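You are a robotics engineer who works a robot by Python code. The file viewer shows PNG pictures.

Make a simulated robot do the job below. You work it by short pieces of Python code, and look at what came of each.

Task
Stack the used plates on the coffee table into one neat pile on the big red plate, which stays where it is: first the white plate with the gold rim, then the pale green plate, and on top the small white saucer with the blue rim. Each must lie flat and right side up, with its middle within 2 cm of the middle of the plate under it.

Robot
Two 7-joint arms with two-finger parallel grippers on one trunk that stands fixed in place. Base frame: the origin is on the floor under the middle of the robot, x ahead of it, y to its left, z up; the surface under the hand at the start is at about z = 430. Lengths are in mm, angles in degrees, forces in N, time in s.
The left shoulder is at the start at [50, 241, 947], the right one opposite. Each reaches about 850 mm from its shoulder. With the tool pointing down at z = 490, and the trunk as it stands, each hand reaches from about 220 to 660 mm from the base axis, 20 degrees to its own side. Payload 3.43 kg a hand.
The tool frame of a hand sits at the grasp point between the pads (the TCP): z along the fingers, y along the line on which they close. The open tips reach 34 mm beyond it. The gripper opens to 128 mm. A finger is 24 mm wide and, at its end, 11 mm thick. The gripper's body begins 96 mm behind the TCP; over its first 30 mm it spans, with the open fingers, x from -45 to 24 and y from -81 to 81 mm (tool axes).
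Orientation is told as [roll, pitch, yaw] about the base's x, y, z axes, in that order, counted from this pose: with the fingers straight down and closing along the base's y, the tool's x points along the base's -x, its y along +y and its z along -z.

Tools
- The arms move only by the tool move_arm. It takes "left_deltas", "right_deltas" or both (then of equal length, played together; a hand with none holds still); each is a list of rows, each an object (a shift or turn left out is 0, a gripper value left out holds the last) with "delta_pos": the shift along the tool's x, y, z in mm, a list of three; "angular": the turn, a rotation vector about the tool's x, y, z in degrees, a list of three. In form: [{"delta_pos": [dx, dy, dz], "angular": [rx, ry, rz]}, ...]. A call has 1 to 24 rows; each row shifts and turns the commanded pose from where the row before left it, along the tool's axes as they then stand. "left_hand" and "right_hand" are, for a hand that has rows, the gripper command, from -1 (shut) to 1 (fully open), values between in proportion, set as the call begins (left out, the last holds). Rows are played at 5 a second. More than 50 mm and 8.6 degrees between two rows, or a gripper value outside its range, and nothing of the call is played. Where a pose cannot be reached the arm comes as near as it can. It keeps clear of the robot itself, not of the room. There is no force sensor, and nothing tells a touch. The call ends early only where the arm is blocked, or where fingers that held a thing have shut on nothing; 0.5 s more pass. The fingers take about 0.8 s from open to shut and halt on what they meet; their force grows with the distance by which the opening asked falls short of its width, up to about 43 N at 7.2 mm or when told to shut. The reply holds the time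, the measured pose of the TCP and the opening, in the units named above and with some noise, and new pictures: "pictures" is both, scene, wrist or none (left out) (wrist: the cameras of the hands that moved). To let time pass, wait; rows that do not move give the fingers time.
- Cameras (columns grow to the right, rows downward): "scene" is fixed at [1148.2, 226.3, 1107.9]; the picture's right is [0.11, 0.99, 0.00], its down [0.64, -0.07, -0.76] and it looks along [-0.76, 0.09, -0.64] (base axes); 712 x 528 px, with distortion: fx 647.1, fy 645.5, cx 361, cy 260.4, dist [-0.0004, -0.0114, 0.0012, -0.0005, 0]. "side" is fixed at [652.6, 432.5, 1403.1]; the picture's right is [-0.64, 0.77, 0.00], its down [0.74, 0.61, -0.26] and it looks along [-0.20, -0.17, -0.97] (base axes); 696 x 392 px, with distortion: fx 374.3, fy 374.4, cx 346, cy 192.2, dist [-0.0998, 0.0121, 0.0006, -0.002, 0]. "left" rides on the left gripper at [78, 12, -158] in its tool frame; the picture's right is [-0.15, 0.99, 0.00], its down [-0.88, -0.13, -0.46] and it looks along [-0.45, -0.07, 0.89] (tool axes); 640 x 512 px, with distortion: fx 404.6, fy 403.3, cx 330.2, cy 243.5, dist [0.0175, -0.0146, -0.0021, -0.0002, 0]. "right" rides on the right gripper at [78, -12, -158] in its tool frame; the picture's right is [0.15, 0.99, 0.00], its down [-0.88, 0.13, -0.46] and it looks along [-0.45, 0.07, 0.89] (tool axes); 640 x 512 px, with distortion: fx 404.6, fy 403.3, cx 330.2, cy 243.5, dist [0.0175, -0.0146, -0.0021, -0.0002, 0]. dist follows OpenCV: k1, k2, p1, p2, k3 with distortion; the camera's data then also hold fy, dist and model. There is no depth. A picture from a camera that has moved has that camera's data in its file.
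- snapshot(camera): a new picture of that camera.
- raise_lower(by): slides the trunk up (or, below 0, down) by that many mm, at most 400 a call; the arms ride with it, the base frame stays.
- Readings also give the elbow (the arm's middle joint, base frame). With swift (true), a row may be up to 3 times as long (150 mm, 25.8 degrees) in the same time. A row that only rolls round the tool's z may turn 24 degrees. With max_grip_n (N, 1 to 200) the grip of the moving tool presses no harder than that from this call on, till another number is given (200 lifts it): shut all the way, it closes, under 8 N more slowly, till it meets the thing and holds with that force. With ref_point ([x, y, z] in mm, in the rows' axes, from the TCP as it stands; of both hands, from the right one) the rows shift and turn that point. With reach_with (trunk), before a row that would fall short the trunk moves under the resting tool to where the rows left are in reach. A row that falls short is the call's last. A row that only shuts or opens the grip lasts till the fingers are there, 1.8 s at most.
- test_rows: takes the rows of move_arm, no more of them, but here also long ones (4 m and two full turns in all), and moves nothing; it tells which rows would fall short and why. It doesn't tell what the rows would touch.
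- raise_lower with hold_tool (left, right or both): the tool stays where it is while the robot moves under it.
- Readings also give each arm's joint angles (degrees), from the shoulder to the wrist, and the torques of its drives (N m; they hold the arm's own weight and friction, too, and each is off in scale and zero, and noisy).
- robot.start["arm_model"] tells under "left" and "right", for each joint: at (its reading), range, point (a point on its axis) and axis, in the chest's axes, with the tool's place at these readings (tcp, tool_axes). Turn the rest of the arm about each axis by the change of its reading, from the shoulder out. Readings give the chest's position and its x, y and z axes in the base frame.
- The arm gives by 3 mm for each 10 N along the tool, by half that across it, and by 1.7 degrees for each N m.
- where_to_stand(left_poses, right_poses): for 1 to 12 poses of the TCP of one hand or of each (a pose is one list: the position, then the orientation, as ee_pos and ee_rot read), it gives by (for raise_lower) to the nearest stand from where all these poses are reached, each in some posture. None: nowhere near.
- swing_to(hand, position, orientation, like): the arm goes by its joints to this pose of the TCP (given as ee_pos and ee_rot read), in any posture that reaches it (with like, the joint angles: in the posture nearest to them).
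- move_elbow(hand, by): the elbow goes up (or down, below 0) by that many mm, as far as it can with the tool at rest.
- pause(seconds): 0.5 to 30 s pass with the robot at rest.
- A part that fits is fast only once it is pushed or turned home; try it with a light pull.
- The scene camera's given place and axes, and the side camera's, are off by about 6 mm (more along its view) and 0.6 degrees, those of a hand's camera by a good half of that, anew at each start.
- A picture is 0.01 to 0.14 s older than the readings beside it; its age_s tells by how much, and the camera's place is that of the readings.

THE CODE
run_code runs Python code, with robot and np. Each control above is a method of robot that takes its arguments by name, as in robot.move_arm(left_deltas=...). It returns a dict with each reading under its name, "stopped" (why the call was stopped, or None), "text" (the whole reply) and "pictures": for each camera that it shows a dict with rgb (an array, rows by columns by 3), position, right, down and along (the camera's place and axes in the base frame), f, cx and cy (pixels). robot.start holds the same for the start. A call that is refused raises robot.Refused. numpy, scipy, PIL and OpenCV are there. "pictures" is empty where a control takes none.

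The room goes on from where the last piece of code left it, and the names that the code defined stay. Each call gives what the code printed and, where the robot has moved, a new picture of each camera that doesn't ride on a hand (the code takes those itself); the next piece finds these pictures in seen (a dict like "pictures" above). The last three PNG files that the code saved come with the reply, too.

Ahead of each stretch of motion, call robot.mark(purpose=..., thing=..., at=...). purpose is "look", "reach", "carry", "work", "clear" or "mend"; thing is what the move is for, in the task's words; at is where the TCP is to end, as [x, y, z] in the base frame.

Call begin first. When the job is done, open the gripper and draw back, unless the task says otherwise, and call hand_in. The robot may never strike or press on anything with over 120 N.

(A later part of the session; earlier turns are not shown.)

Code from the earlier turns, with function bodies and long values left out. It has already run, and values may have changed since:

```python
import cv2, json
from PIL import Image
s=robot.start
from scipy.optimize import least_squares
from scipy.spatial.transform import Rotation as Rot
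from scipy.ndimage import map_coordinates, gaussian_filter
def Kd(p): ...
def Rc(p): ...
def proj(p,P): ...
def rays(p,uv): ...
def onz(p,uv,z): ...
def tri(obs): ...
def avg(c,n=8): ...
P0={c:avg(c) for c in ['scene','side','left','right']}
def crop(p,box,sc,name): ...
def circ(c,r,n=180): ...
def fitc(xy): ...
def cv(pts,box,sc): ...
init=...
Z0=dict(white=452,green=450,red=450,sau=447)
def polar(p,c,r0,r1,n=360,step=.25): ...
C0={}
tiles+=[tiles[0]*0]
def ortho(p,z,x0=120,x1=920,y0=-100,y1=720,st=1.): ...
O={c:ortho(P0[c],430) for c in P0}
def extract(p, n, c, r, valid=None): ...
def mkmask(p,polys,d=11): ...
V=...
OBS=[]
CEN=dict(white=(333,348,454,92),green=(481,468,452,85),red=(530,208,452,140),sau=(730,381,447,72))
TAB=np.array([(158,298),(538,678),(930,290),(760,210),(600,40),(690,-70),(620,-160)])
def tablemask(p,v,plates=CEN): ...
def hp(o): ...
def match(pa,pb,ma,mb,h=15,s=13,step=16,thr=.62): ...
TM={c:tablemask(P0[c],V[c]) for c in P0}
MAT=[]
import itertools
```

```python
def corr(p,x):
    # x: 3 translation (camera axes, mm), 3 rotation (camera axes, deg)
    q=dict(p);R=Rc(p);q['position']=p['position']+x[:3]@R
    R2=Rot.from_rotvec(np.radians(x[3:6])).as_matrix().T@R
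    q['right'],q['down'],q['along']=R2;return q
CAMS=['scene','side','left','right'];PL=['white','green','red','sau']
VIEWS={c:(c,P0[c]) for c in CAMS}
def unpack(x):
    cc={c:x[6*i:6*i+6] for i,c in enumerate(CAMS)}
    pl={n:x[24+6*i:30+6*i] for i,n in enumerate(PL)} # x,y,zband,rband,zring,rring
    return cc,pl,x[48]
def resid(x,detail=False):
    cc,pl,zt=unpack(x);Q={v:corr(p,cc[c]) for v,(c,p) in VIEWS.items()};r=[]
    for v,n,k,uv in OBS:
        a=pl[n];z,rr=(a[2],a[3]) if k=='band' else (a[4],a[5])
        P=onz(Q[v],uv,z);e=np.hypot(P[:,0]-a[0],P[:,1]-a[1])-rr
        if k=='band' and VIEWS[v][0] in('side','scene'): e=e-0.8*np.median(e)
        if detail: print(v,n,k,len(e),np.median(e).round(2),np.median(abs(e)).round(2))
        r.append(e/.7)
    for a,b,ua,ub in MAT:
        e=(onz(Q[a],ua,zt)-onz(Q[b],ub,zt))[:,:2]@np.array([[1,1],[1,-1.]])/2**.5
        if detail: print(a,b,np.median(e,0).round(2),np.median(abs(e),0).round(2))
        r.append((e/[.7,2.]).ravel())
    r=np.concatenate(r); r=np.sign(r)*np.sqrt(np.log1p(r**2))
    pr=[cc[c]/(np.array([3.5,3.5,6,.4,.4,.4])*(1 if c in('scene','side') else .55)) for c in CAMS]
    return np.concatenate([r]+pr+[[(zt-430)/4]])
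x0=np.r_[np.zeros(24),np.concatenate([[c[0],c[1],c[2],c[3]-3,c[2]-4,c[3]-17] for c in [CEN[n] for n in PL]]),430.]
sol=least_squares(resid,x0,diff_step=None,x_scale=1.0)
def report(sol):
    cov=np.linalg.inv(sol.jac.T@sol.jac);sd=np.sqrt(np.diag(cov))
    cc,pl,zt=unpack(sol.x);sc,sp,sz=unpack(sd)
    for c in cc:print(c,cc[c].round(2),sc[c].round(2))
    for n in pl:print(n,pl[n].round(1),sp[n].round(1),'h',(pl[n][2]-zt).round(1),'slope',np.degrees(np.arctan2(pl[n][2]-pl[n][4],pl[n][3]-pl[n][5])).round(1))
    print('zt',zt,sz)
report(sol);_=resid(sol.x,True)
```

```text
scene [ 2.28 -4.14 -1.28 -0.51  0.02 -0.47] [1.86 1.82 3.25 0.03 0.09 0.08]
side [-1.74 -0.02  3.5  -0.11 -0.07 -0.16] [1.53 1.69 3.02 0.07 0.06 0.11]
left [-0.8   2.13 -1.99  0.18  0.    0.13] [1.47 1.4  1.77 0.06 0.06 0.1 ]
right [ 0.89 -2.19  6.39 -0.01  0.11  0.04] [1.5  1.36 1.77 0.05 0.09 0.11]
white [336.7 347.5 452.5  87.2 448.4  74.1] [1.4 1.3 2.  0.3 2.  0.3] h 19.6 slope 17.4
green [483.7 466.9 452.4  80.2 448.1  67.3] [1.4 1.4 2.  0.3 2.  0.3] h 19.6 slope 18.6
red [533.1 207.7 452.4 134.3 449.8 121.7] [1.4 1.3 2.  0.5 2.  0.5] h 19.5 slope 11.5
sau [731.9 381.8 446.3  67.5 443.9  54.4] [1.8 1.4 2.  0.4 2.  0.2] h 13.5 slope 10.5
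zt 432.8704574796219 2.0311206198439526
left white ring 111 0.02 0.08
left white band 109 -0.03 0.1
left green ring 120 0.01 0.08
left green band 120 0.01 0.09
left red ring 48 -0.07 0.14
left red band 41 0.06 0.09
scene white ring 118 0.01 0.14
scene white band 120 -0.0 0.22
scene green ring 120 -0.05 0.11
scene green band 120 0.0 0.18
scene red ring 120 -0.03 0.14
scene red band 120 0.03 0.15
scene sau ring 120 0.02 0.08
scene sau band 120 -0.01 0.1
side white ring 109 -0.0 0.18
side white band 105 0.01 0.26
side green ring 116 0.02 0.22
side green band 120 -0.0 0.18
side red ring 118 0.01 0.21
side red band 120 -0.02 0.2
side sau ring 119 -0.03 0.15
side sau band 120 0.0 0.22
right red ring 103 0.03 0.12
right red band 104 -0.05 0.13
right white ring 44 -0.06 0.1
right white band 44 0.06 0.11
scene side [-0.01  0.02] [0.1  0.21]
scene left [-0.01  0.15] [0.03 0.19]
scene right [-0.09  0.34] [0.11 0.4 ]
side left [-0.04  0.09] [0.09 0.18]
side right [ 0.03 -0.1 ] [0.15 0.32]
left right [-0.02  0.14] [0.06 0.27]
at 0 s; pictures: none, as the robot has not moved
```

```python
cc,pl,zt=unpack(sol.x)
Q={c:corr(P0[c],cc[c]) for c in CAMS}
print('corners',onz(Q['side'],[(421,122.5),(452,322),(79,154),(64,353)],zt).round(0), onz(Q['scene'],[(336,190.5),(622,326)],zt).round(0))
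print('cab',onz(Q['scene'],[(360,175),(711,322)],0).round(0))
# gripper ortho in plane x=const
def orthox(p,x,y0,y1,z0,z1,st=.25):
    Z,Y=np.meshgrid(np.arange(z1,z0,-st),np.arange(y0,y1,st),indexing='ij')
    uv=proj(p,np.stack([np.full_like(Y,x),Y,Z],-1).reshape(-1,3)).reshape(*Y.shape,2).astype(np.float32)
    return cv2.remap(p['rgb'],uv[...,0],uv[...,1],cv2.INTER_CUBIC)
ims=[]
for h,dx in (('left',12),('right',12)):
    t=np.array(s[h+'_ee_pos'])
    im=orthox(Q['scene'],t[0]+dx,t[1]-100,t[1]+100,t[2]-50,t[2]+200)[:1000,:800].copy()
    for k in range(-100,101,20): cv2.line(im,(400+4*k,0),(400+4*k,12),(0,255,0));cv2.putText(im,str(k),(390+4*k,25),0,.4,(0,255,0))
    for k in range(-40,200,20): cv2.line(im,(0,800-4*k),(12,800-4*k),(0,255,0));cv2.putText(im,str(-k),(14,804-4*k),0,.4,(0,255,0))
    ims.append(im)
Image.fromarray(np.hstack(ims)).save('a.png')
crop(P0['left'],(110,150,560,300),3,'b.png')
Rdown=np.diag([-1.,1,-1])
def Rof(rpy): return Rot.from_euler('xyz',rpy,degrees=True).as_matrix()@Rdown
def rpyof(R): return Rot.from_matrix(R@Rdown.T).as_euler('xyz',degrees=True)
t=np.array(s['left_ee_pos'])
for x in(12,-12):
    for y in(-64,64): print(x,y,proj(P0['left'],t+Rdown@[x,y,34]).round(1),proj(Q['left'],t+Rdown@[x,y,34]).round(1))
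def Rg(az,th,ydown=True):
    # hand stands at azimuth az from the thing, fingers point to it, th below horizontal
    a,t=np.radians([az,th]);f=-np.array([np.cos(a),np.sin(a),0]);up=np.array([0,0,1.])
    z=f*np.cos(t)-up*np.sin(t);n=f*np.sin(t)+up*np.cos(t)
    y=-n if ydown else n
    return np.c_[np.cross(y,z),y,z]
def torows(p0,R0,poses):
    rows=[]
    for p,R in poses:
        rows.append(dict(delta_pos=(R0.T@(p-p0)).tolist(),angular=Rot.from_matrix(R0.T@R).as_rotvec(degrees=True).tolist()));p0,R0=p,R
    return rows
def rad(az): return np.array([np.cos(np.radians(az)),np.sin(np.radians(az)),0])
W=np.r_[pl['white'][:2],zt];G=np.r_[pl['green'][:2],zt];RD=np.r_[pl['red'][:2],zt];S=np.r_[pl['sau'][:2],zt]
UP=np.array([0,0,1.])
for az in(135,150):
    R=Rg(az,18)
    poses=[(W+rad(az)*160+UP*60,R),(W+rad(az)*108+UP*25,R),(RD+rad(az)*108+UP*40,Rg(az,24)),(G+rad(az)*160+UP*60,R),(G+rad(az)*100+UP*25,R)]
    r=robot.test_rows(left_deltas=torows(t,Rdown,poses));print(az,r['text'])
```

```text
corners [[ 159.  297.  433.]
 [ 542.  682.  433.]
 [ 858. -405.  433.]
 [1243.  -20.  433.]] [[159. 296. 433.]
 [544. 679. 433.]]
cab [[-547.  419.    0.]
 [ 170. 1185.    0.]]
12 -64 [[201.7 202.2]] [[204.4 200.1]]
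12 64 [[454.1 166.5]] [[454.3 164. ]]
-12 -64 [[214.7 243.4]] [[217.2 241. ]]
-12 64 [[454.4 211.2]] [[454.7 208.5]]
135 left hand would fall short: row 4, 5 (row 4: the arm is stretched; short by 52.0 mm and 1.0 degrees; the last pose is in reach with the trunk moved by -100.0 mm; with reach_with the robot looks for a place from which the rows are in reach)
150 every row is in reach
at 0 s; pictures: scene, side, a.png, b.png
```

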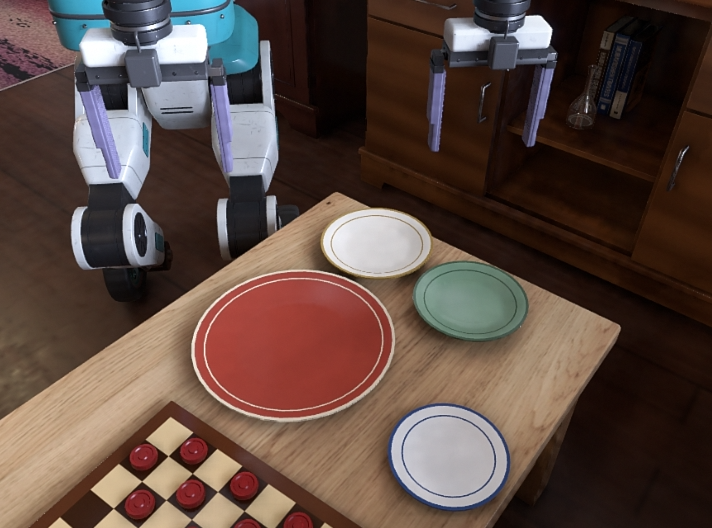

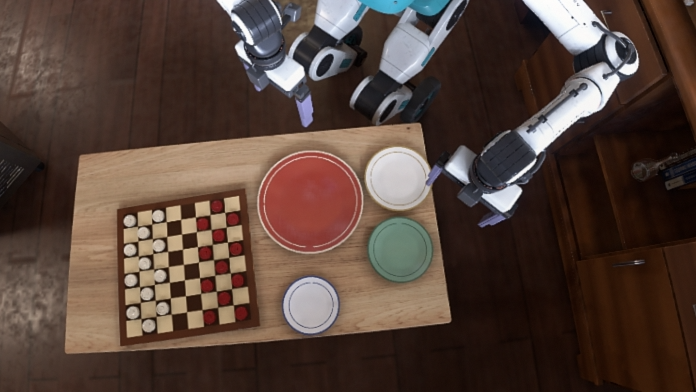

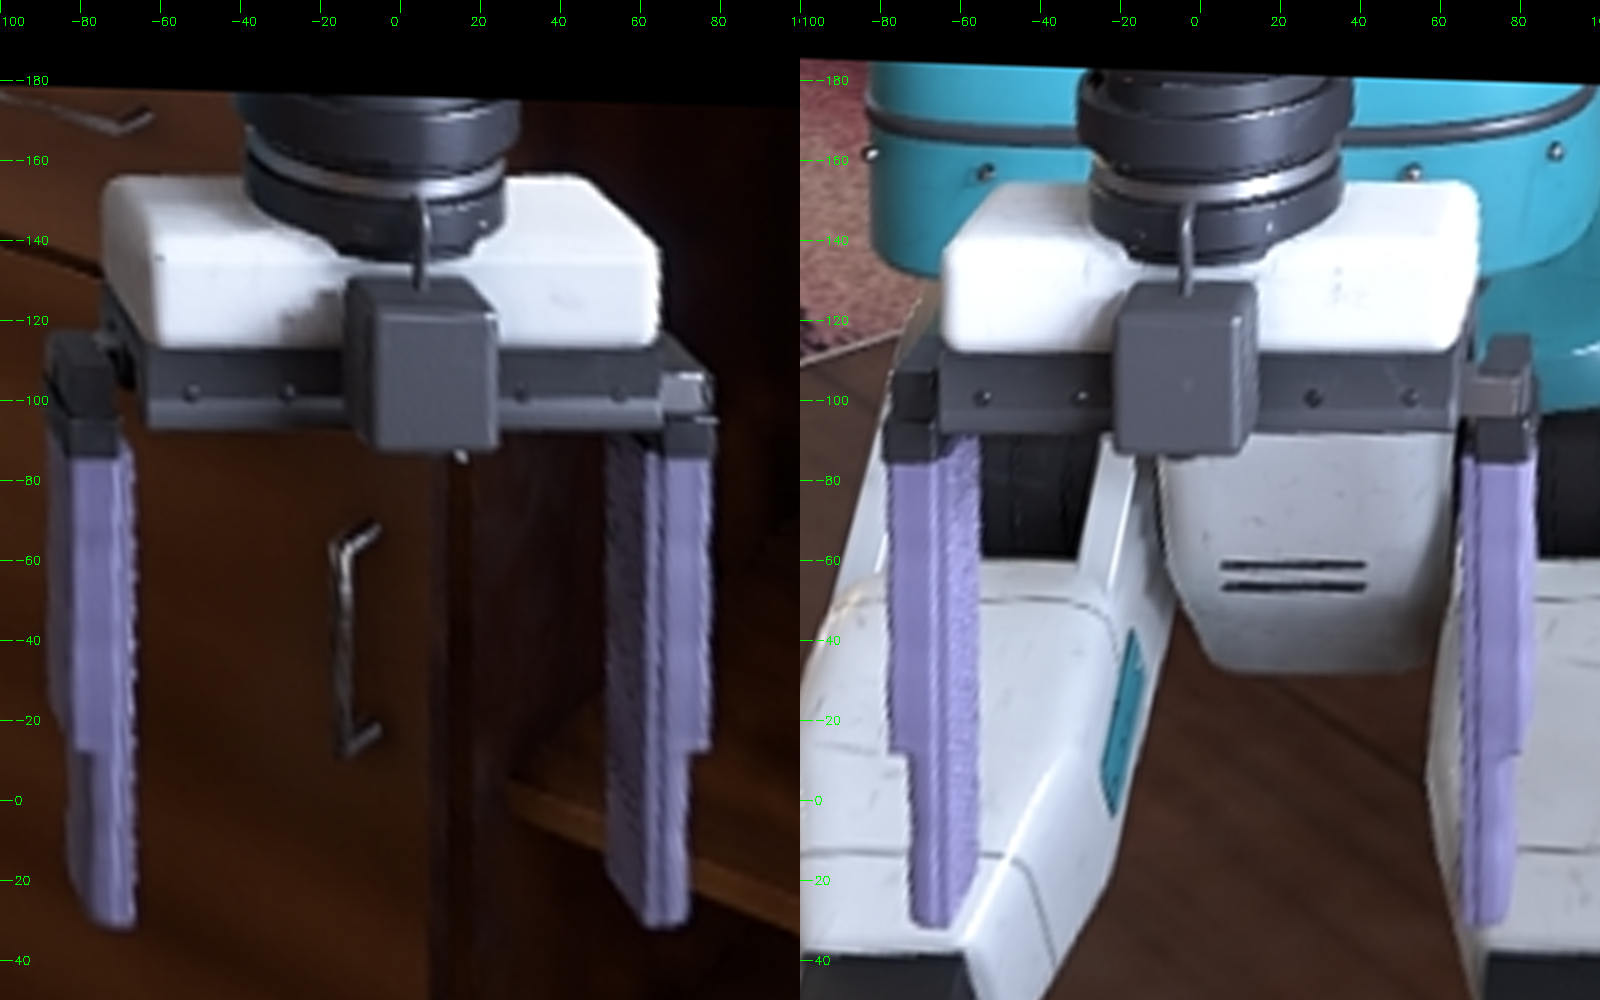

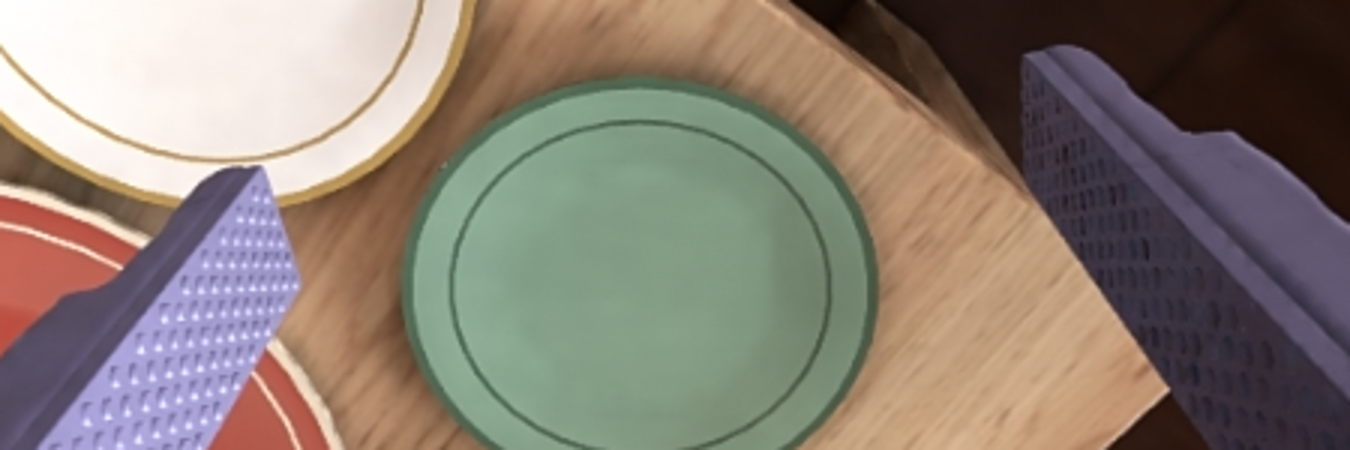

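```python
from scipy.spatial.transform import Slerp
CMD=[np.array(s['left_ee_pos'],float),Rdown.copy()]
def plan(keys,vmax=35.,wmax=7.5,blend=25.,start=None,ramp=3):
    p0,R0=CMD if start is None else start
    ks=[(p0,R0)]+list(keys)
    L=[0.]
    for (a,Ra),(b,Rb) in zip(ks,ks[1:]):
        L.append(L[-1]+max(np.linalg.norm(b-a)/vmax,np.degrees(Rot.from_matrix(Ra.T@Rb).magnitude())/wmax,1e-3))
    L=np.array(L);N=2000;u=np.linspace(0,L[-1],N)
    P=np.stack([np.interp(u,L,[k[0][i] for k in ks]) for i in range(3)],1)
    Rs=Slerp(L,Rot.from_matrix([k[1] for k in ks]))(u)
    rv=(Rot.from_matrix(R0).inv()*Rs).as_rotvec()
    if len(ks)>2 and blend>0:
        h=max(1,min(N//3,int(blend/vmax/L[-1]*N)))
        def sm(A):
            B=np.vstack([2*A[0]-A[h:0:-1],A,2*A[-1]-A[-2:-h-2:-1]])
            return np.stack([np.convolve(B[:,i],np.ones(2*h+1)/(2*h+1),'valid') for i in range(3)],1)
        P=sm(P);rv=sm(rv)
    n=1
    while True:
        w=np.minimum(1,np.minimum(np.arange(1,n+1),np.arange(n,0,-1))/ramp)
        if w.sum()>=L[-1]:break
        n+=1
    idx=np.round(np.cumsum(w)/w.sum()*(N-1)).astype(int)
    return [(P[i],R0@Rot.from_rotvec(rv[i]).as_matrix()) for i in idx]
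def hand(mm): return float(np.clip(mm/64-1,-1,1))
LOG=[]
def show(r):
    print('t',r['clock'],'stopped',r['stopped'],'pos',r['left_ee_pos'],'rot',r['left_ee_rot'],'open',r['left_opening'])
    print('  cmd',CMD[0].round(1),rpyof(CMD[1]).round(1),'q',r['left_joint angles'],'tau',r['left_joint torques'],'elbow',r['left_elbow'],'chest',r['chest position'])
def play(poses,**kw):
    rows=torows(CMD[0],CMD[1],poses);assert len(rows)<=24,len(rows)
    r=robot.move_arm(left_deltas=rows,**kw)
    CMD[0],CMD[1]=poses[-1][0].copy(),poses[-1][1].copy();LOG.append(r);show(r)
    if r['stopped'] or np.linalg.norm(np.array(r['left_ee_pos'])-CMD[0])>5: print(r['text'])
    return r
def tcp_for_lower_tip(Lp,R,op):
    # Lp: middle of the lower pad's front edge
    return Lp-R@np.array([0,op/2,34.])
AZ=150;R18=Rg(AZ,18)
gW=tcp_for_lower_tip(W+rad(AZ)*(91-14)+UP*12,R18,18)
pre=gW-R18[:,2]*45
ps=plan([(pre,R18)])
print(len(ps),pre,robot.test_rows(left_deltas=torows(*CMD,ps))['text'])
robot.mark(purpose='reach',thing='white plate with the gold rim',at=gW.round(0).tolist())
r=play(ps,left_hand=hand(18))
print(r['text'])
P1={c:avg(c) for c in ['left','scene','side']}
print({k:v for k,v in P1['left'].items() if k!='rgb'})
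crop(P1['left'],(0,0,640,512),2,'a.png')
```

```text
15 [207.33200443 422.18080322 477.84230868] every row is in reach
t 3.4 stopped None pos [207.2, 422.9, 479.0] rot [-72.2, 0.0, 60.1] open 18.2
  cmd [207.3 422.2 477.8] [-72.   0.  60.] q [-31.6, 5.8, 55.8, 79.4, 103.7, -86.3, -22.0] tau [-1.98, 7.85, 2.32, 5.79, 0.98, -0.41, 0.23] elbow [-103.2, 290.1, 679.7] chest [0.2, -0.2, 946.2]
clock: 3.4
left_ee_pos: [207.2, 422.9, 479.0]
left_ee_rot: [-72.2, 0.0, 60.1]
left_opening: 18.2
left_joint angles: [-31.6, 5.8, 55.8, 79.4, 103.7, -86.3, -22.0]
left_joint torques: [-1.98, 7.85, 2.32, 5.79, 0.98, -0.41, 0.23]
left_elbow: [-103.2, 290.1, 679.7]
right_ee_pos: [436.4, 70.4, 700.5]
right_ee_rot: [0.0, 0.0, 0.0]
right_opening: 128.0
right_joint angles: [91.2, -0.3, -93.4, 79.2, -88.2, 86.9, -100.5]
right_joint torques: [21.09, -0.5, 6.34, 0.42, -0.2, -0.02, 0.0]
right_elbow: [359.4, -221.0, 954.0]
left joints allow a turn about the tool's z of: [150.0, -220.0]
trunk travel left (down, up): [-118.0, 283.0]
chest position: [0.2, -0.2, 946.2]
chest axes: [[1.0, 0.0, 0.0], [0.0, 1.0, -0.0001], [0.0, 0.0001, 1.0]]
{'position': array([ 33.9, 433.3, 516.7]), 'right': array([-0.1888,  0.2762, -0.9424]), 'down': array([0.0996, 0.9601, 0.2614]), 'along': array([ 0.977 , -0.0445, -0.2087]), 'f': 404.6, 'cx': 330.2, 'cy': 243.5, 'fy': 403.3, 'dist': array([ 0.0175, -0.0146, -0.0021, -0.0002,  0.    ]), 'model': 'radial', 'age_s': 0.045}
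at 3 s; pictures: scene, side, a.png
```

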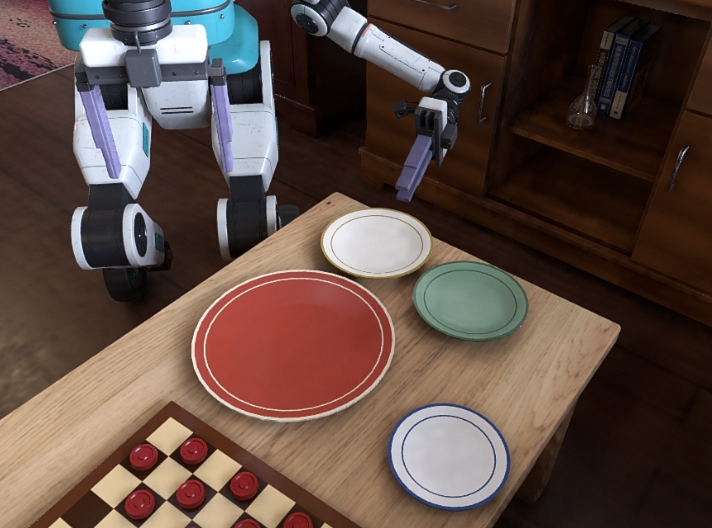

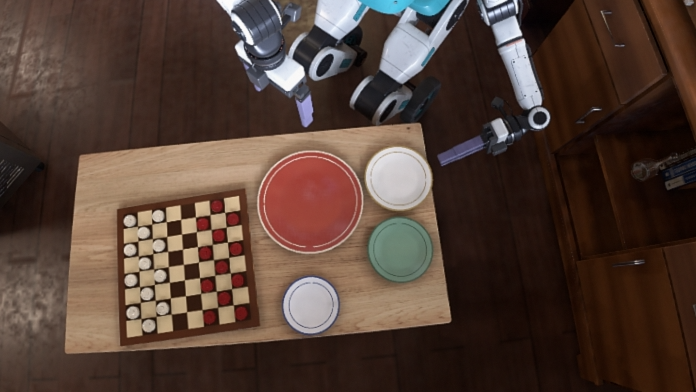

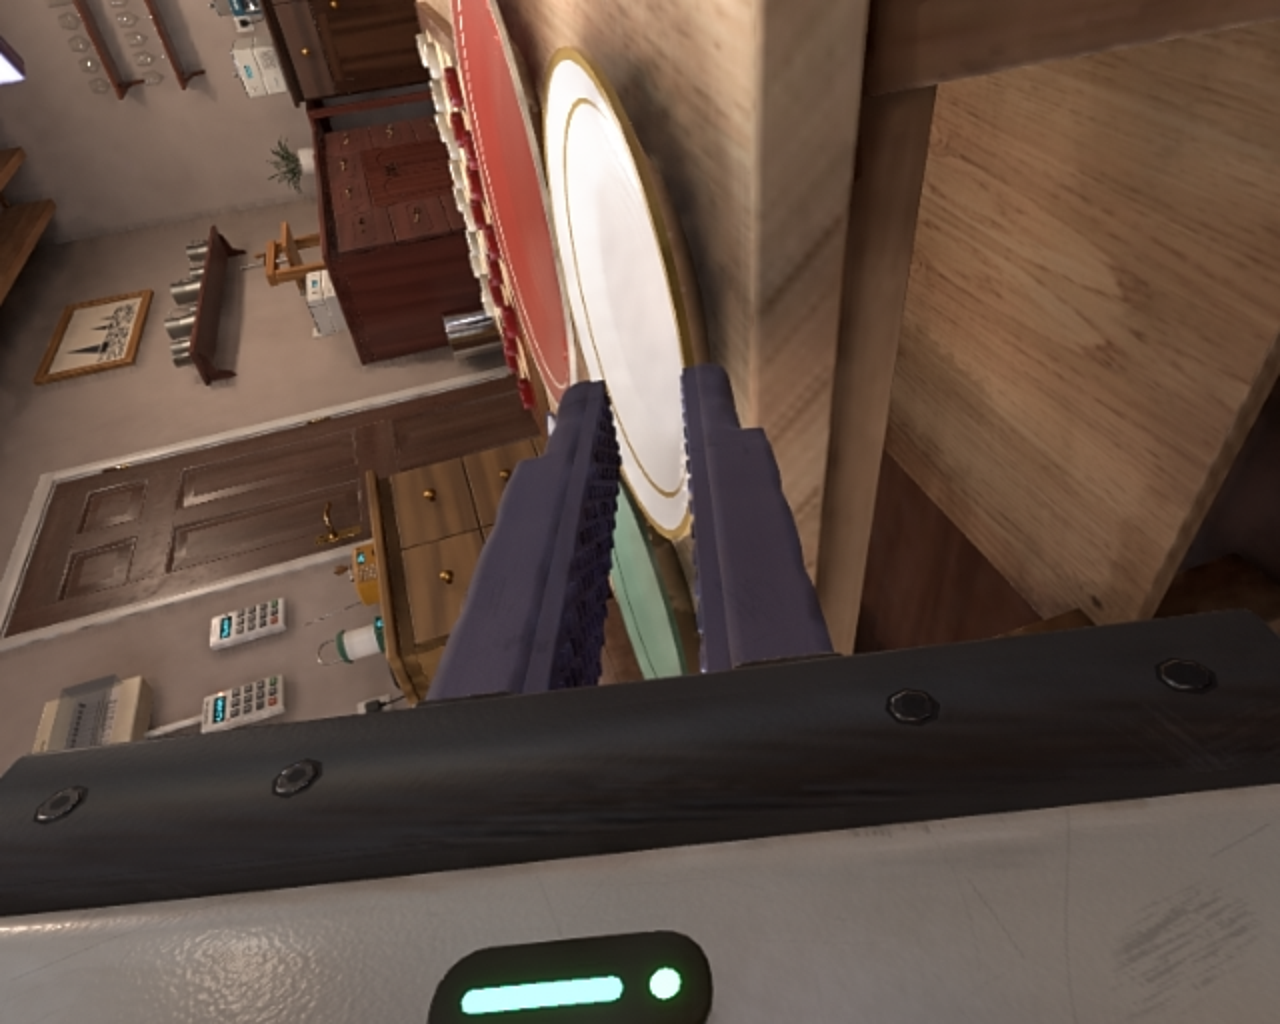

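```python
def virt(p,target,f=1800,Wd=1500,H=800,gamma=1.):
    a=np.array(target,float)-p['position'];a/=np.linalg.norm(a);r=np.cross(a,UP);r/=np.linalg.norm(r);d=np.cross(a,r)
    v=dict(position=p['position'],right=r,down=d,along=a,f=f,fy=f,cx=Wd/2,cy=H/2,dist=np.zeros(5))
    X,Y=np.meshgrid(np.arange(Wd),np.arange(H))
    D=((X-Wd/2)/f)[...,None]*r+((Y-H/2)/f)[...,None]*d+a
    uv=proj(p,p['position']+D.reshape(-1,3)*100).reshape(H,Wd,2).astype(np.float32)
    im=cv2.remap(p['rgb'],uv[...,0],uv[...,1],cv2.INTER_CUBIC)
    v['rgb']=(255*(im/255.)**gamma).astype(np.uint8);return v
def dots(im,v,P,col,rad_=1):
    for u in proj(v,P):
        if abs(u).max()<5000: cv2.circle(im,(int(round(u[0])),int(round(u[1]))),rad_,col,-1)
def seg(a,b,n=40): return np.linspace(np.array(a,float),np.array(b,float),n)
def fingerpts(p,R,op):
    P=[]
    for sg in(1,-1):
        for x in(12,-12):
            P+=[seg([x,sg*op/2,34],[x,sg*(op/2+11),34],8)]
        P+=[seg([12,sg*op/2,34],[12,sg*op/2,-11],20),seg([12,sg*(op/2+11),34],[12,sg*(op/2+11),-11],20)]
    return p+np.vstack(P)@R.T
q=corr(P1['left'],cc['left'])
v=virt(q,W+rad(AZ)*60+UP*15,f=2000,gamma=.7);im=v['rgb'].copy()
Image.fromarray(im).save('b.png')
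for n in PL:
    a=pl[n];dots(im,v,circ(a[:3],a[3]),(0,0,255));dots(im,v,circ([a[0],a[1],a[4]],a[5]),(0,0,255))
dots(im,v,seg([158,297,zt],[543,681,zt],150),(0,255,0))
dots(im,v,fingerpts(np.array(r['left_ee_pos']),Rof(r['left_ee_rot']),18.2),(255,0,0))
Image.fromarray(im).save('a.png')
for P_,r_ in((P0['left'],s),(P1['left'],r)):
    R=Rof(r_['left_ee_rot']);print((P_['position']-r_['left_ee_pos'])@R,(Rc(P_)@R).round(4))
print([robot.snapshot(camera='left')['pictures']['left']['position'] for i in range(4)])
```

```text
[  77.5   12.1 -160.4] [[-1.464e-01  9.892e-01 -5.000e-04]
 [-8.801e-01 -1.305e-01 -4.564e-01]
 [-4.516e-01 -6.640e-02  8.898e-01]]
[  77.37219911   11.61511556 -159.50226298] [[-0.1453  0.9894  0.0012]
 [-0.882  -0.129  -0.4534]
 [-0.4484 -0.067   0.8913]]
[array([ 33.9, 433.3, 516.7]), array([ 33.9, 433.3, 516.7]), array([ 33.9, 433.3, 516.7]), array([ 33.9, 433.3, 516.7])]
at 3 s; pictures: b.png, a.png
```

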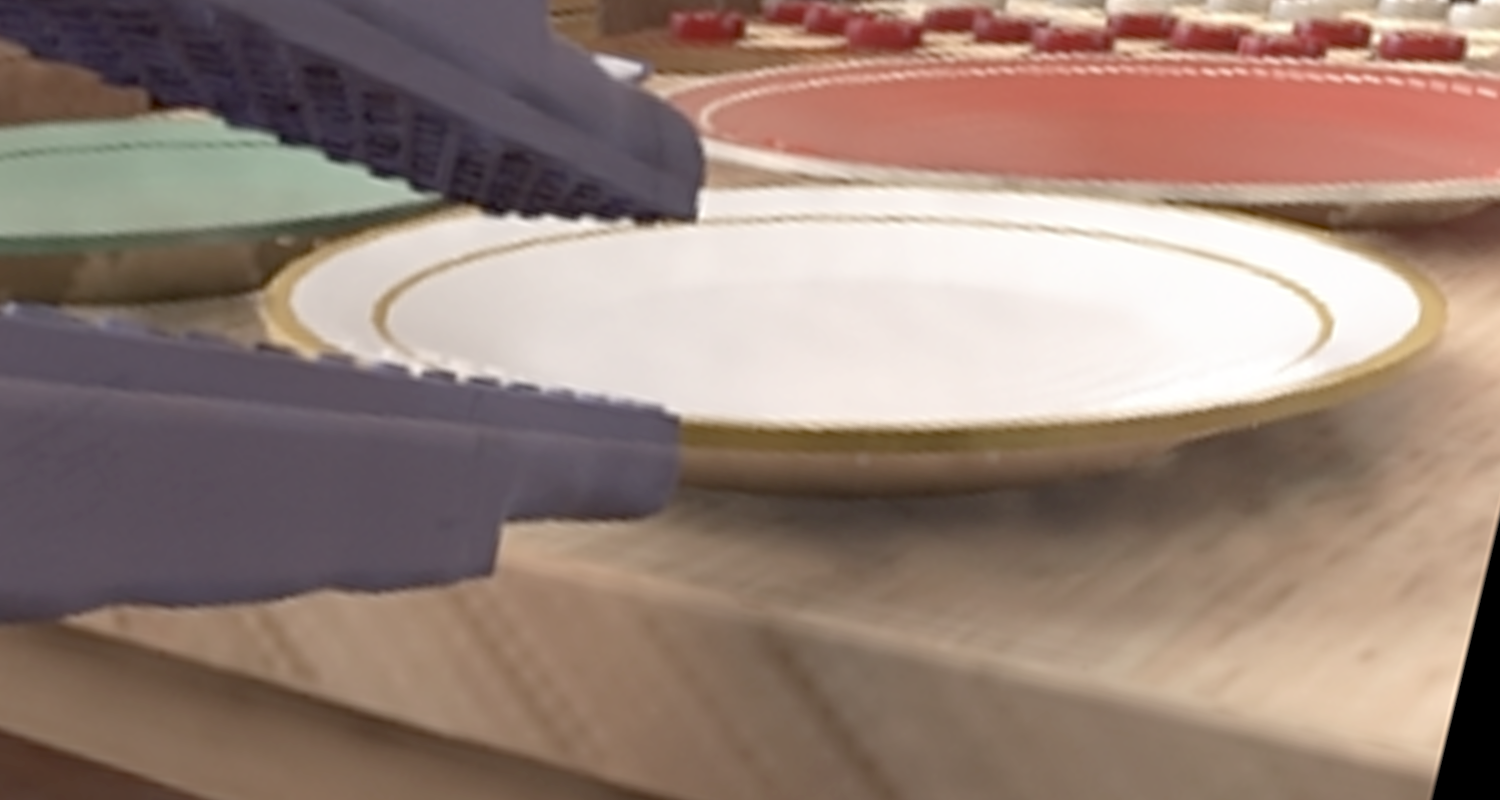

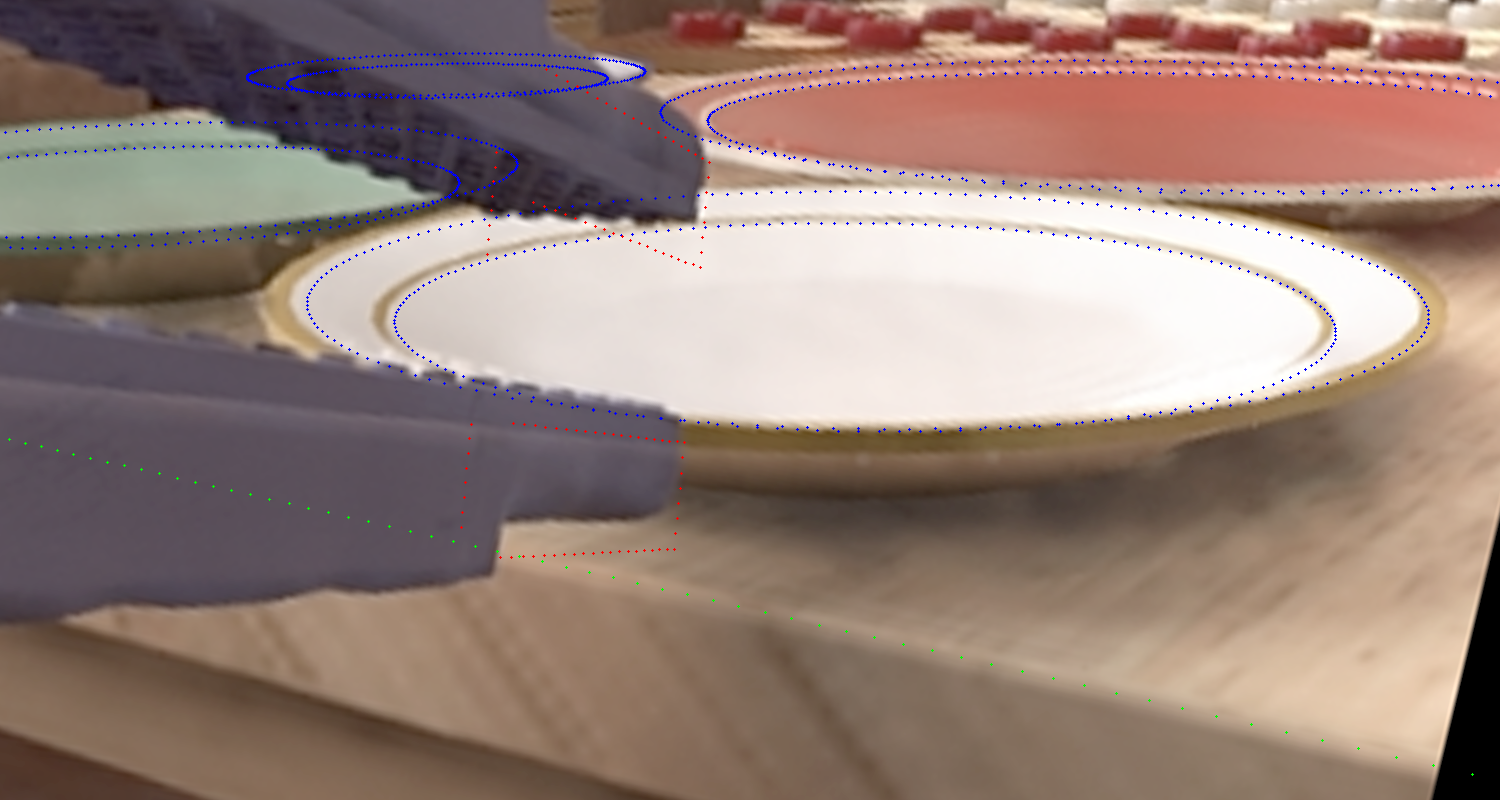

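```python
def v2p(v,p,uv): return proj(p,v['position']+rays(v,uv)*100)
tipsU=v2p(v,q,[(697,219),(680,415)]);print(tipsU)
# given hand camera in tool frame
HC=dict(P0['left']);HC['position']=np.array([77.45,11.85,-159.95])
Rm=Rot.from_matrix([Rc(P0['left'])@Rdown,Rc(P1['left'])@Rof(r['left_ee_rot'])]).mean().as_matrix()
HC['right'],HC['down'],HC['along']=Rm
def fres(x):
    c=corr(HC,x[:6]);dl,xs,zs,a,b,w=x[6:]
    P=[[w,-64.1-dl,34],[-w,-64.1-dl,34],[w,64.1+dl,34],[-w,64.1+dl,34],[w,-9.1-dl,34],[w,9.1+dl,34],[xs,-b,zs],[xs,-a,zs],[xs,a,zs],[xs,b,zs]]
    U=[(197,205.3),(209.7,244.5),(451,167.8),(451,212),tipsU[0],tipsU[1],(29.8,401.8),(148.3,388.8),(456.3,352.8),(592.8,337.3)]
    return np.r_[(proj(c,P)-U).ravel()/.6,x[:6]/[2,2,3,.25,.25,.25],(w-12)/.7,dl/1]
fs=least_squares(fres,np.r_[np.zeros(6),0.5,22,-106,29,53.5,12]);print(fs.x.round(2),fs.fun.round(1))
HCc=corr(HC,fs.x[:6]);print(HCc['position'])
# pose of this view relative to the scene model, from the rings
def ridge_pts(p,P,sign,ch,rng=5,valid=None,thr=4):
    uv=proj(p,P);t=np.roll(uv,-1,0)-np.roll(uv,1,0);nn=np.c_[t[:,1],-t[:,0]];nn/=np.linalg.norm(nn,axis=1,keepdims=True)
    ss=np.arange(-rng-4,rng+4,.1);out=[];H,Wd=p['rgb'].shape[:2];G_=p['rgb'][...,ch].astype(float)
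    from scipy.ndimage import spline_filter
    G_=spline_filter(G_)
    for u,n_ in zip(uv,nn):
        if not(8<u[0]<Wd-8 and 8<u[1]<H-8) or (valid is not None and not valid[int(u[1]),int(u[0])]):continue
        L=u+ss[:,None]*n_;g=sign*map_coordinates(G_,[L[:,1],L[:,0]],order=3,prefilter=False)
        rd=np.minimum(np.roll(g,18),np.roll(g,-18))-g;m=abs(ss)<rng;i=np.where(m)[0][rd[m].argmax()]
        j=i-6+np.argmin(g[i-6:i+7])
        if rd[i]>thr: out.append(L[j])
    return np.array(out)
def curve_dist(p,P,uv):
    c=proj(p,P);d=np.linalg.norm(uv[:,None]-c[None],axis=2);i=d.argmin(1)
    t=(np.roll(c,-1,0)-np.roll(c,1,0))[i];n_=np.c_[t[:,1],-t[:,0]];n_/=np.linalg.norm(n_,axis=1,keepdims=True)
    return ((uv-c[i])*n_).sum(1)
V1=mkmask(q,[[(0,380),(210,350),(258,230),(282,190),(304,189),(312,235),(300,345),(350,335),(340,182),(362,180),(384,215),(418,326),(640,300),(640,512),(0,512)]],9)
def ringP(n,N=360): a=pl[n];return circ([a[0],a[1],a[4]],a[5],N)
RP={'white':ridge_pts(q,ringP('white',120),1,2,5,V1),'green':ridge_pts(q,ringP('green',120),1,1,2.5,V1),'red':ridge_pts(q,ringP('red',120),-1,1,1.6,V1)}
im=v['rgb'].copy()
for n in RP:
    P=onz(q,RP[n],pl[n][4]);keep=(P[:,0]>pl[n][0]-(35 if n=='white' else 0));RP[n]=RP[n][keep]
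    dots(im,v,P[keep],(0,0,255),2)
def vres(x):
    c=corr(q,x);e=np.concatenate([curve_dist(c,ringP(n,720),RP[n]) for n in RP])/.4
    return np.r_[np.sign(e)*np.sqrt(np.log1p(e**2)),x/[3,3,3,.3,.3,.3]]
vs=least_squares(vres,np.zeros(6));print(vs.x.round(2),np.sqrt(np.diag(np.linalg.inv(vs.jac.T@vs.jac))).round(2),np.median(abs(vs.fun)))
q1=corr(q,vs.x)
def toolfromcam(c):
    R=Rc(c).T@Rc(HCc);return c['position']-R@HCc['position'],R
pt,Rt=toolfromcam(q1);print('tool in model',pt.round(1),rpyof(Rt).round(2),'minus cmd',(pt-CMD[0]).round(1))
pt0,Rt0=toolfromcam(Q['left']);print('start',pt0.round(1),rpyof(Rt0).round(2),(pt0-s['left_ee_pos']).round(1))
Image.fromarray(im).save('a.png')
# profile of the white plate
def hit_r(c,uv,C,rr):
    d=rays(c,uv)[0];o=c['position']-C;A=d[:2]@d[:2];B=o[:2]@d[:2];Cq=o[:2]@o[:2]-rr**2
    return (o+d*(-B-np.sqrt(B*B-A*Cq))/A)[2]
print('band low',hit_r(q1,v2p(v,q,[(860,451)]),W,91),'band top',hit_r(q1,v2p(v,q,[(860,427)]),W,89))
print('foot r',np.linalg.norm((onz(q1,v2p(v,q,[(860,495),(1050,482),(1150,459)]),zt)-W)[:,:2],axis=1))
print('green foot r',np.linalg.norm((onz(q1,v2p(v,q,[(120,303),(220,296)]),zt)-G)[:,:2],axis=1))
print('outer r',np.linalg.norm((onz(q1,v2p(v,q,[(1447,315),(263,305)]),zt+18.5)-W)[:,:2],axis=1))
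for z in(3,5,7):print('well r',z,np.linalg.norm((onz(q1,v2p(v,q,[(860,279)]),zt+z)-W)[:,:2],axis=1))
print('edge',onz(q1,v2p(v,q,[(550,572),(1000,668),(1400,758)]),zt).round(1))
ims=[]
for c,box in(('scene',(375,150,445,220)),('side',(415,130,485,200))):
    qq=corr(P1[c],cc[c]);vv=virt(qq,pt+Rt[:,2]*30,f=6000,Wd=700,H=700);im=vv['rgb'].copy();dots(im,vv,fingerpts(pt,Rt,20),(255,0,0));ims.append(im)
Image.fromarray(np.hstack(ims)).save('b.png')
```

```text
[[300.99547466 189.48602453]
 [340.72865309 183.66678549]]
[ 2.030e+00 -3.000e-02 -2.360e+00  1.000e-02  1.100e-01  2.500e-01
  1.010e+00  2.368e+01 -1.052e+02  2.936e+01  5.349e+01  1.186e+01] [-0.6 -1.1  0.   0.6 -0.6  0.2  0.4 -0.6  0.7  0.3  0.1  0.5  0.   0.1
 -0.1 -0.5  0.   0.3  0.   0.1  1.  -0.  -0.8  0.   0.4  1.  -0.2  1. ]
[  78.23971883   14.01822956 -162.03359614]
[ 0.62 -2.62  1.73 -0.05 -0.08  0.14] [0.27 0.78 0.43 0.14 0.05 0.04] 0.22035745661762687
tool in model [210.1 420.7 481.1] [-7.237e+01  1.000e-02  5.985e+01] minus cmd [ 2.8 -1.4  3.2]
start [362.2 489.7 669.5] [-0.09  0.08  0.02] [ 1.4 -3.1  1. ]
band low 17.095738178930034 band top 19.43422831004176
foot r [54.71309449 55.46015796 56.66890306]
green foot r [49.0553529  50.23772534]
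outer r [90.95717634 91.4414589 ]
well r 3 [75.71553447]
well r 5 [66.06691746]
well r 7 [56.41942296]
edge [[262.9 405.6 432.9]
 [222.1 362.5 432.9]
 [192.2 332.5 432.9]]
at 3 s; pictures: a.png, b.png
```

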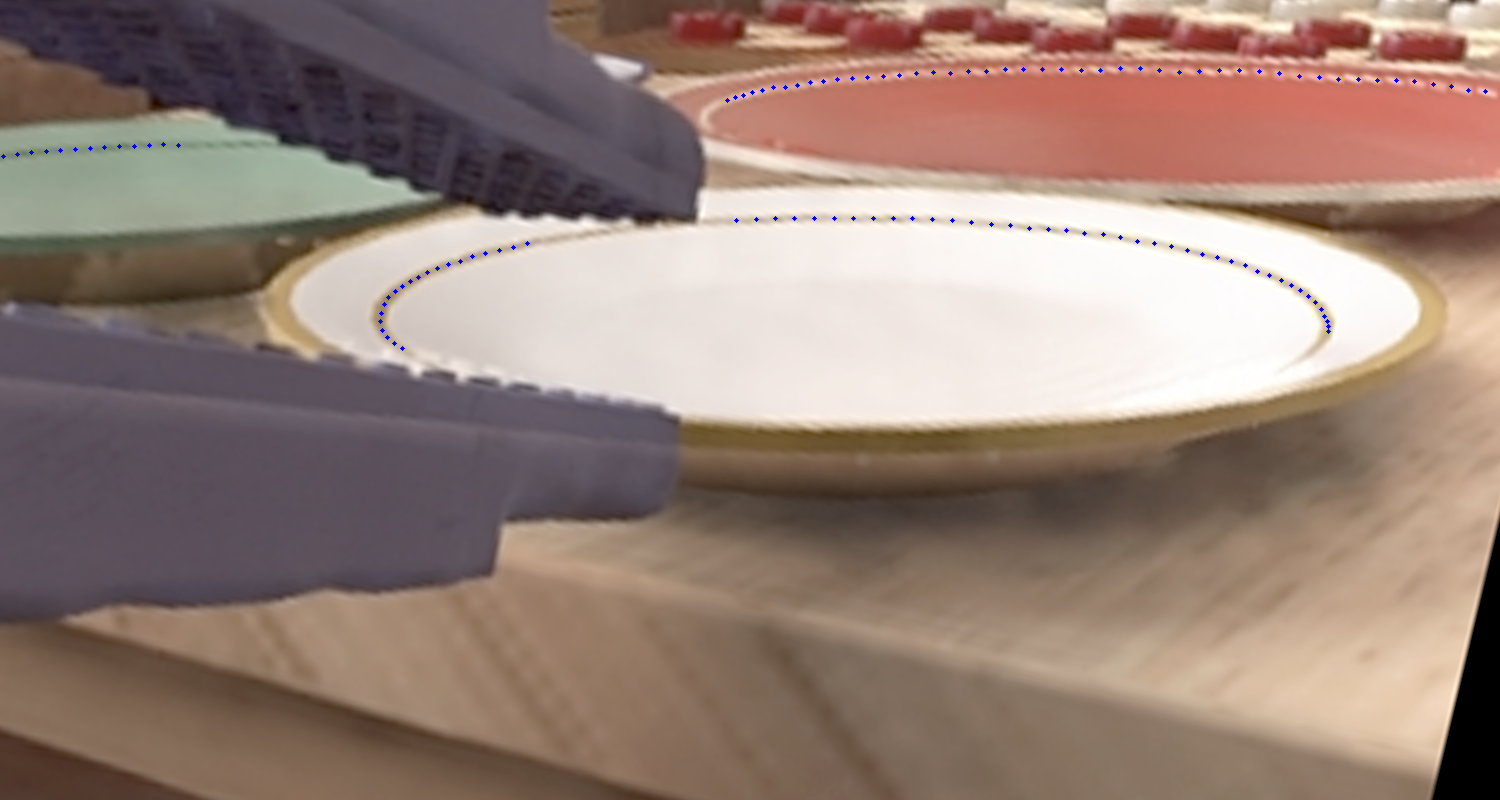

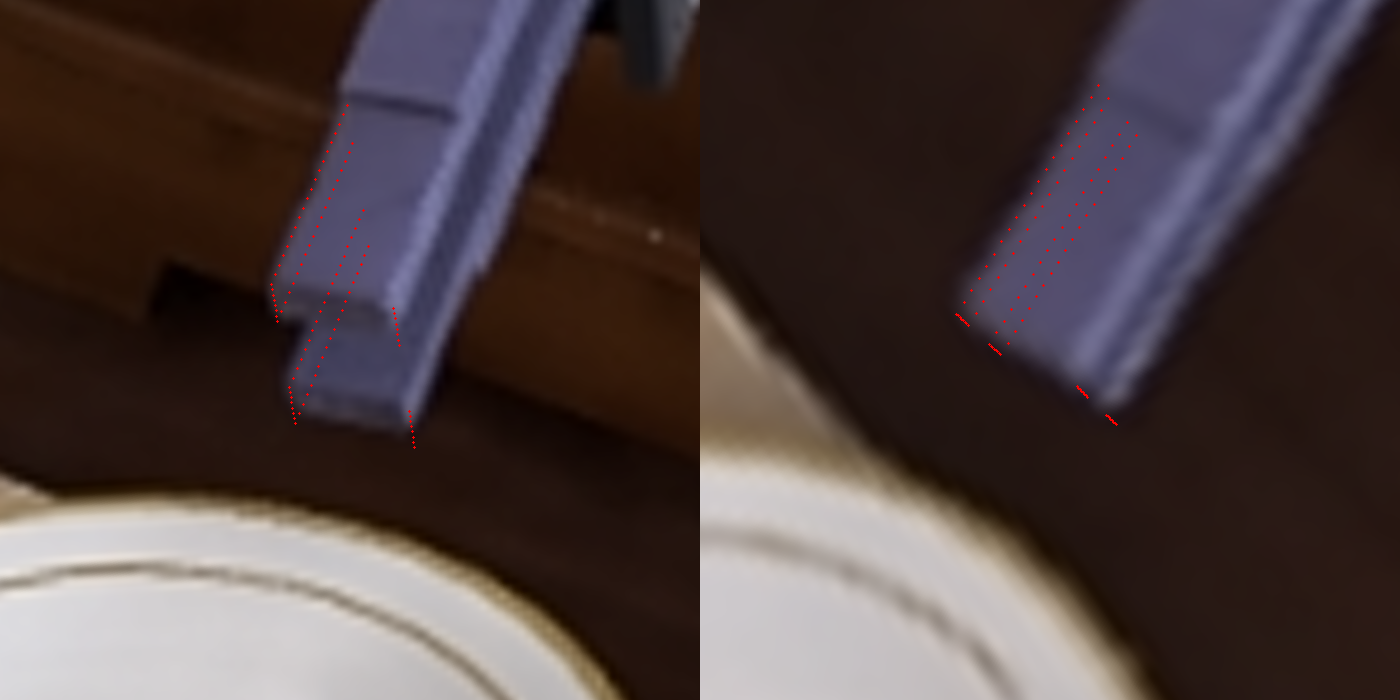

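```python
OFF=np.array([1.7,-1.0,3.2])   # model = command + OFF
gW=tcp_for_lower_tip(W+rad(AZ)*(91-16)+UP*12.1,R18,18)-OFF
ps=plan([(gW+rad(AZ)*20,R18),(gW,R18)],vmax=10,blend=5,ramp=2)
print(len(ps))
r=play(ps)
P2={c:avg(c,4) for c in ['left','scene','side']}
def camfromtool(p,rgb_p,R):
    c=dict(rgb_p);c['position']=p+R@HCc['position'];c['right'],c['down'],c['along']=Rc(HCc)@R.T;return c
q=camfromtool(CMD[0]+np.array([2.8,-1.4,3.2]),P2['left'],Rof([-72.37,0,59.85]))
v=virt(q,W+rad(AZ)*60+UP*15,f=1500,gamma=.7);im=v['rgb'].copy()
for n in PL:
    a=pl[n];dots(im,v,circ(a[:3],a[3]),(0,0,255));dots(im,v,circ([a[0],a[1],a[4]],a[5]),(0,0,255))
dots(im,v,seg([158,297,zt],[543,681,zt],150),(0,255,0))
Image.fromarray(im).save('a.png')
```

```text
6
t 5.1 stopped None pos [245.4, 401.5, 461.3] rot [-72.1, 0.0, 59.9] open 18.3
  cmd [244.4 400.8 460.8] [-72.   0.  60.] q [-27.7, 4.2, 52.0, 79.6, 100.0, -82.0, -21.6] tau [-1.71, 6.2, 1.88, 5.98, 0.84, -0.38, 0.18] elbow [-81.4, 280.0, 669.1] chest [0.2, -0.3, 946.2]
at 5 s; pictures: scene, side, a.png
```

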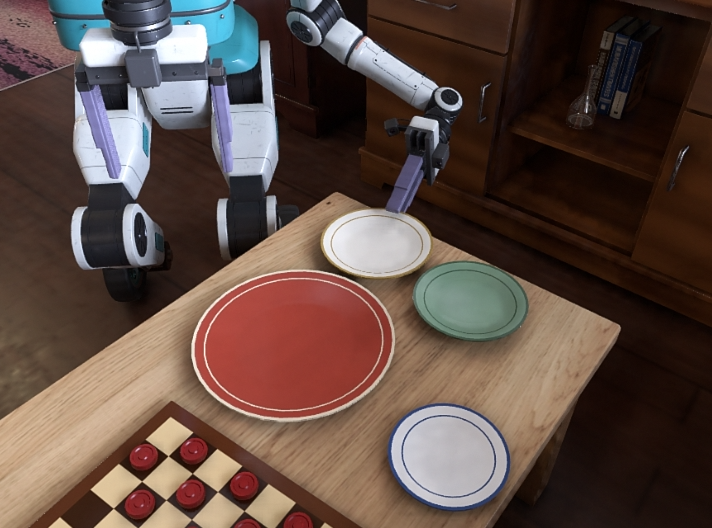

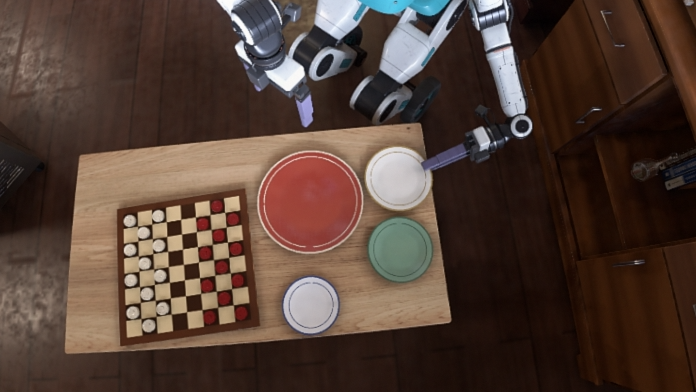

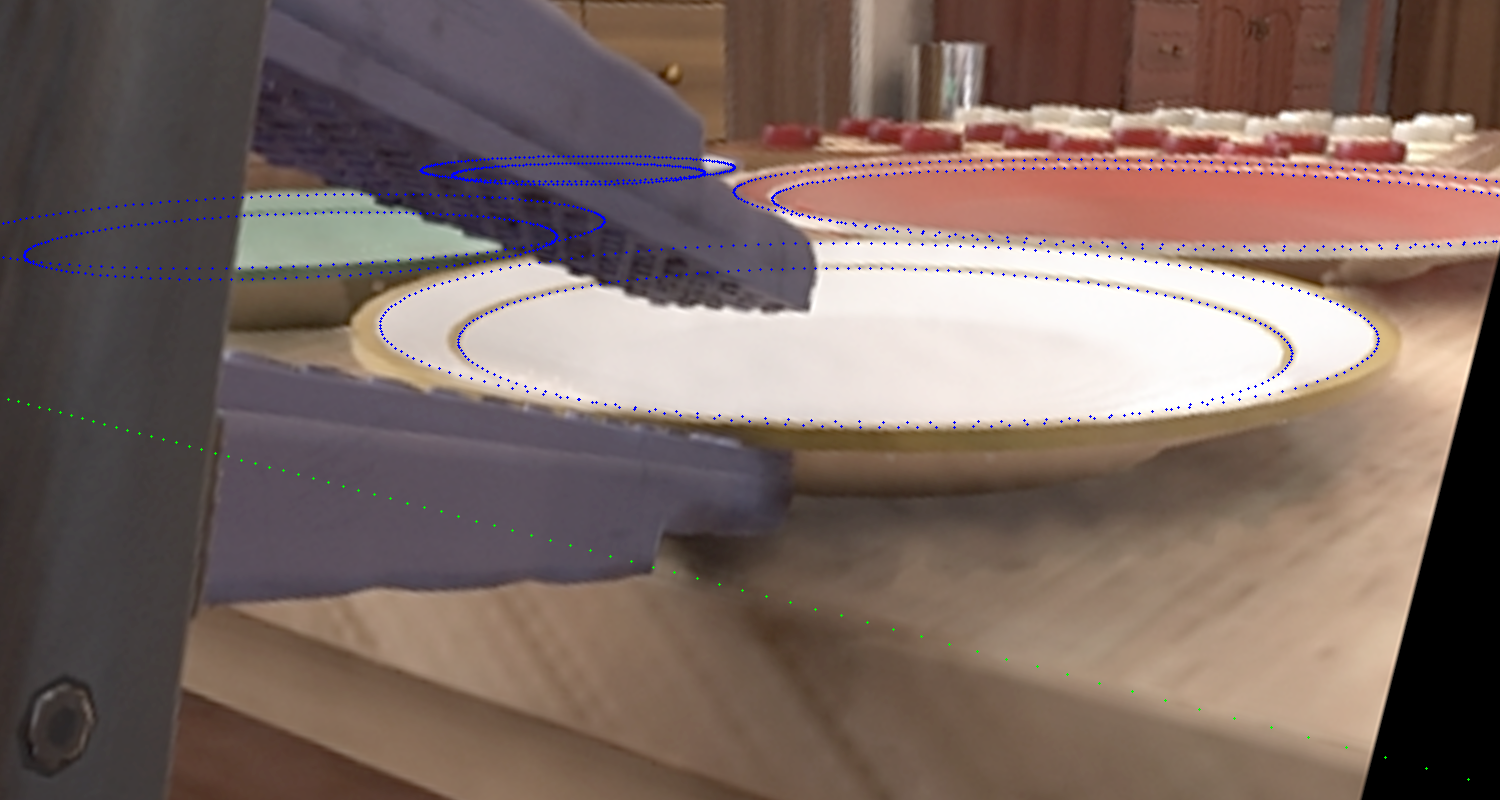

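```python
r=play([(CMD[0],CMD[1])],left_hand=-1)
def look(n=4): return {c:avg(c,n) for c in ['left','scene','side','right']}
def handcam(p,r=None):
    return camfromtool(CMD[0]+np.array([2.8,-1.4,3.2]),p,CMD[1]@R18.T@Rof([-72.37,0,59.85]))
P3=look()
q=handcam(P3['left'])
v=virt(q,W+rad(AZ)*60+UP*15,f=1500,gamma=.7);im=v['rgb'].copy()
for n in PL:
    a=pl[n];dots(im,v,circ(a[:3],a[3]),(0,0,255));dots(im,v,circ([a[0],a[1],a[4]],a[5]),(0,0,255))
Image.fromarray(im).save('a.png')
```

```text
t 6.0 stopped None pos [244.3, 401.0, 460.9] rot [-71.7, 0.0, 59.9] open 3.1
  cmd [244.4 400.8 460.8] [-72.   0.  60.] q [-27.8, 4.1, 51.9, 80.0, 99.6, -81.7, -21.3] tau [-1.38, 6.48, 2.1, 6.25, 1.52, -0.61, 0.22] elbow [-83.1, 279.4, 669.6] chest [0.3, -0.2, 946.2]
at 6 s; pictures: scene, side, a.png
```

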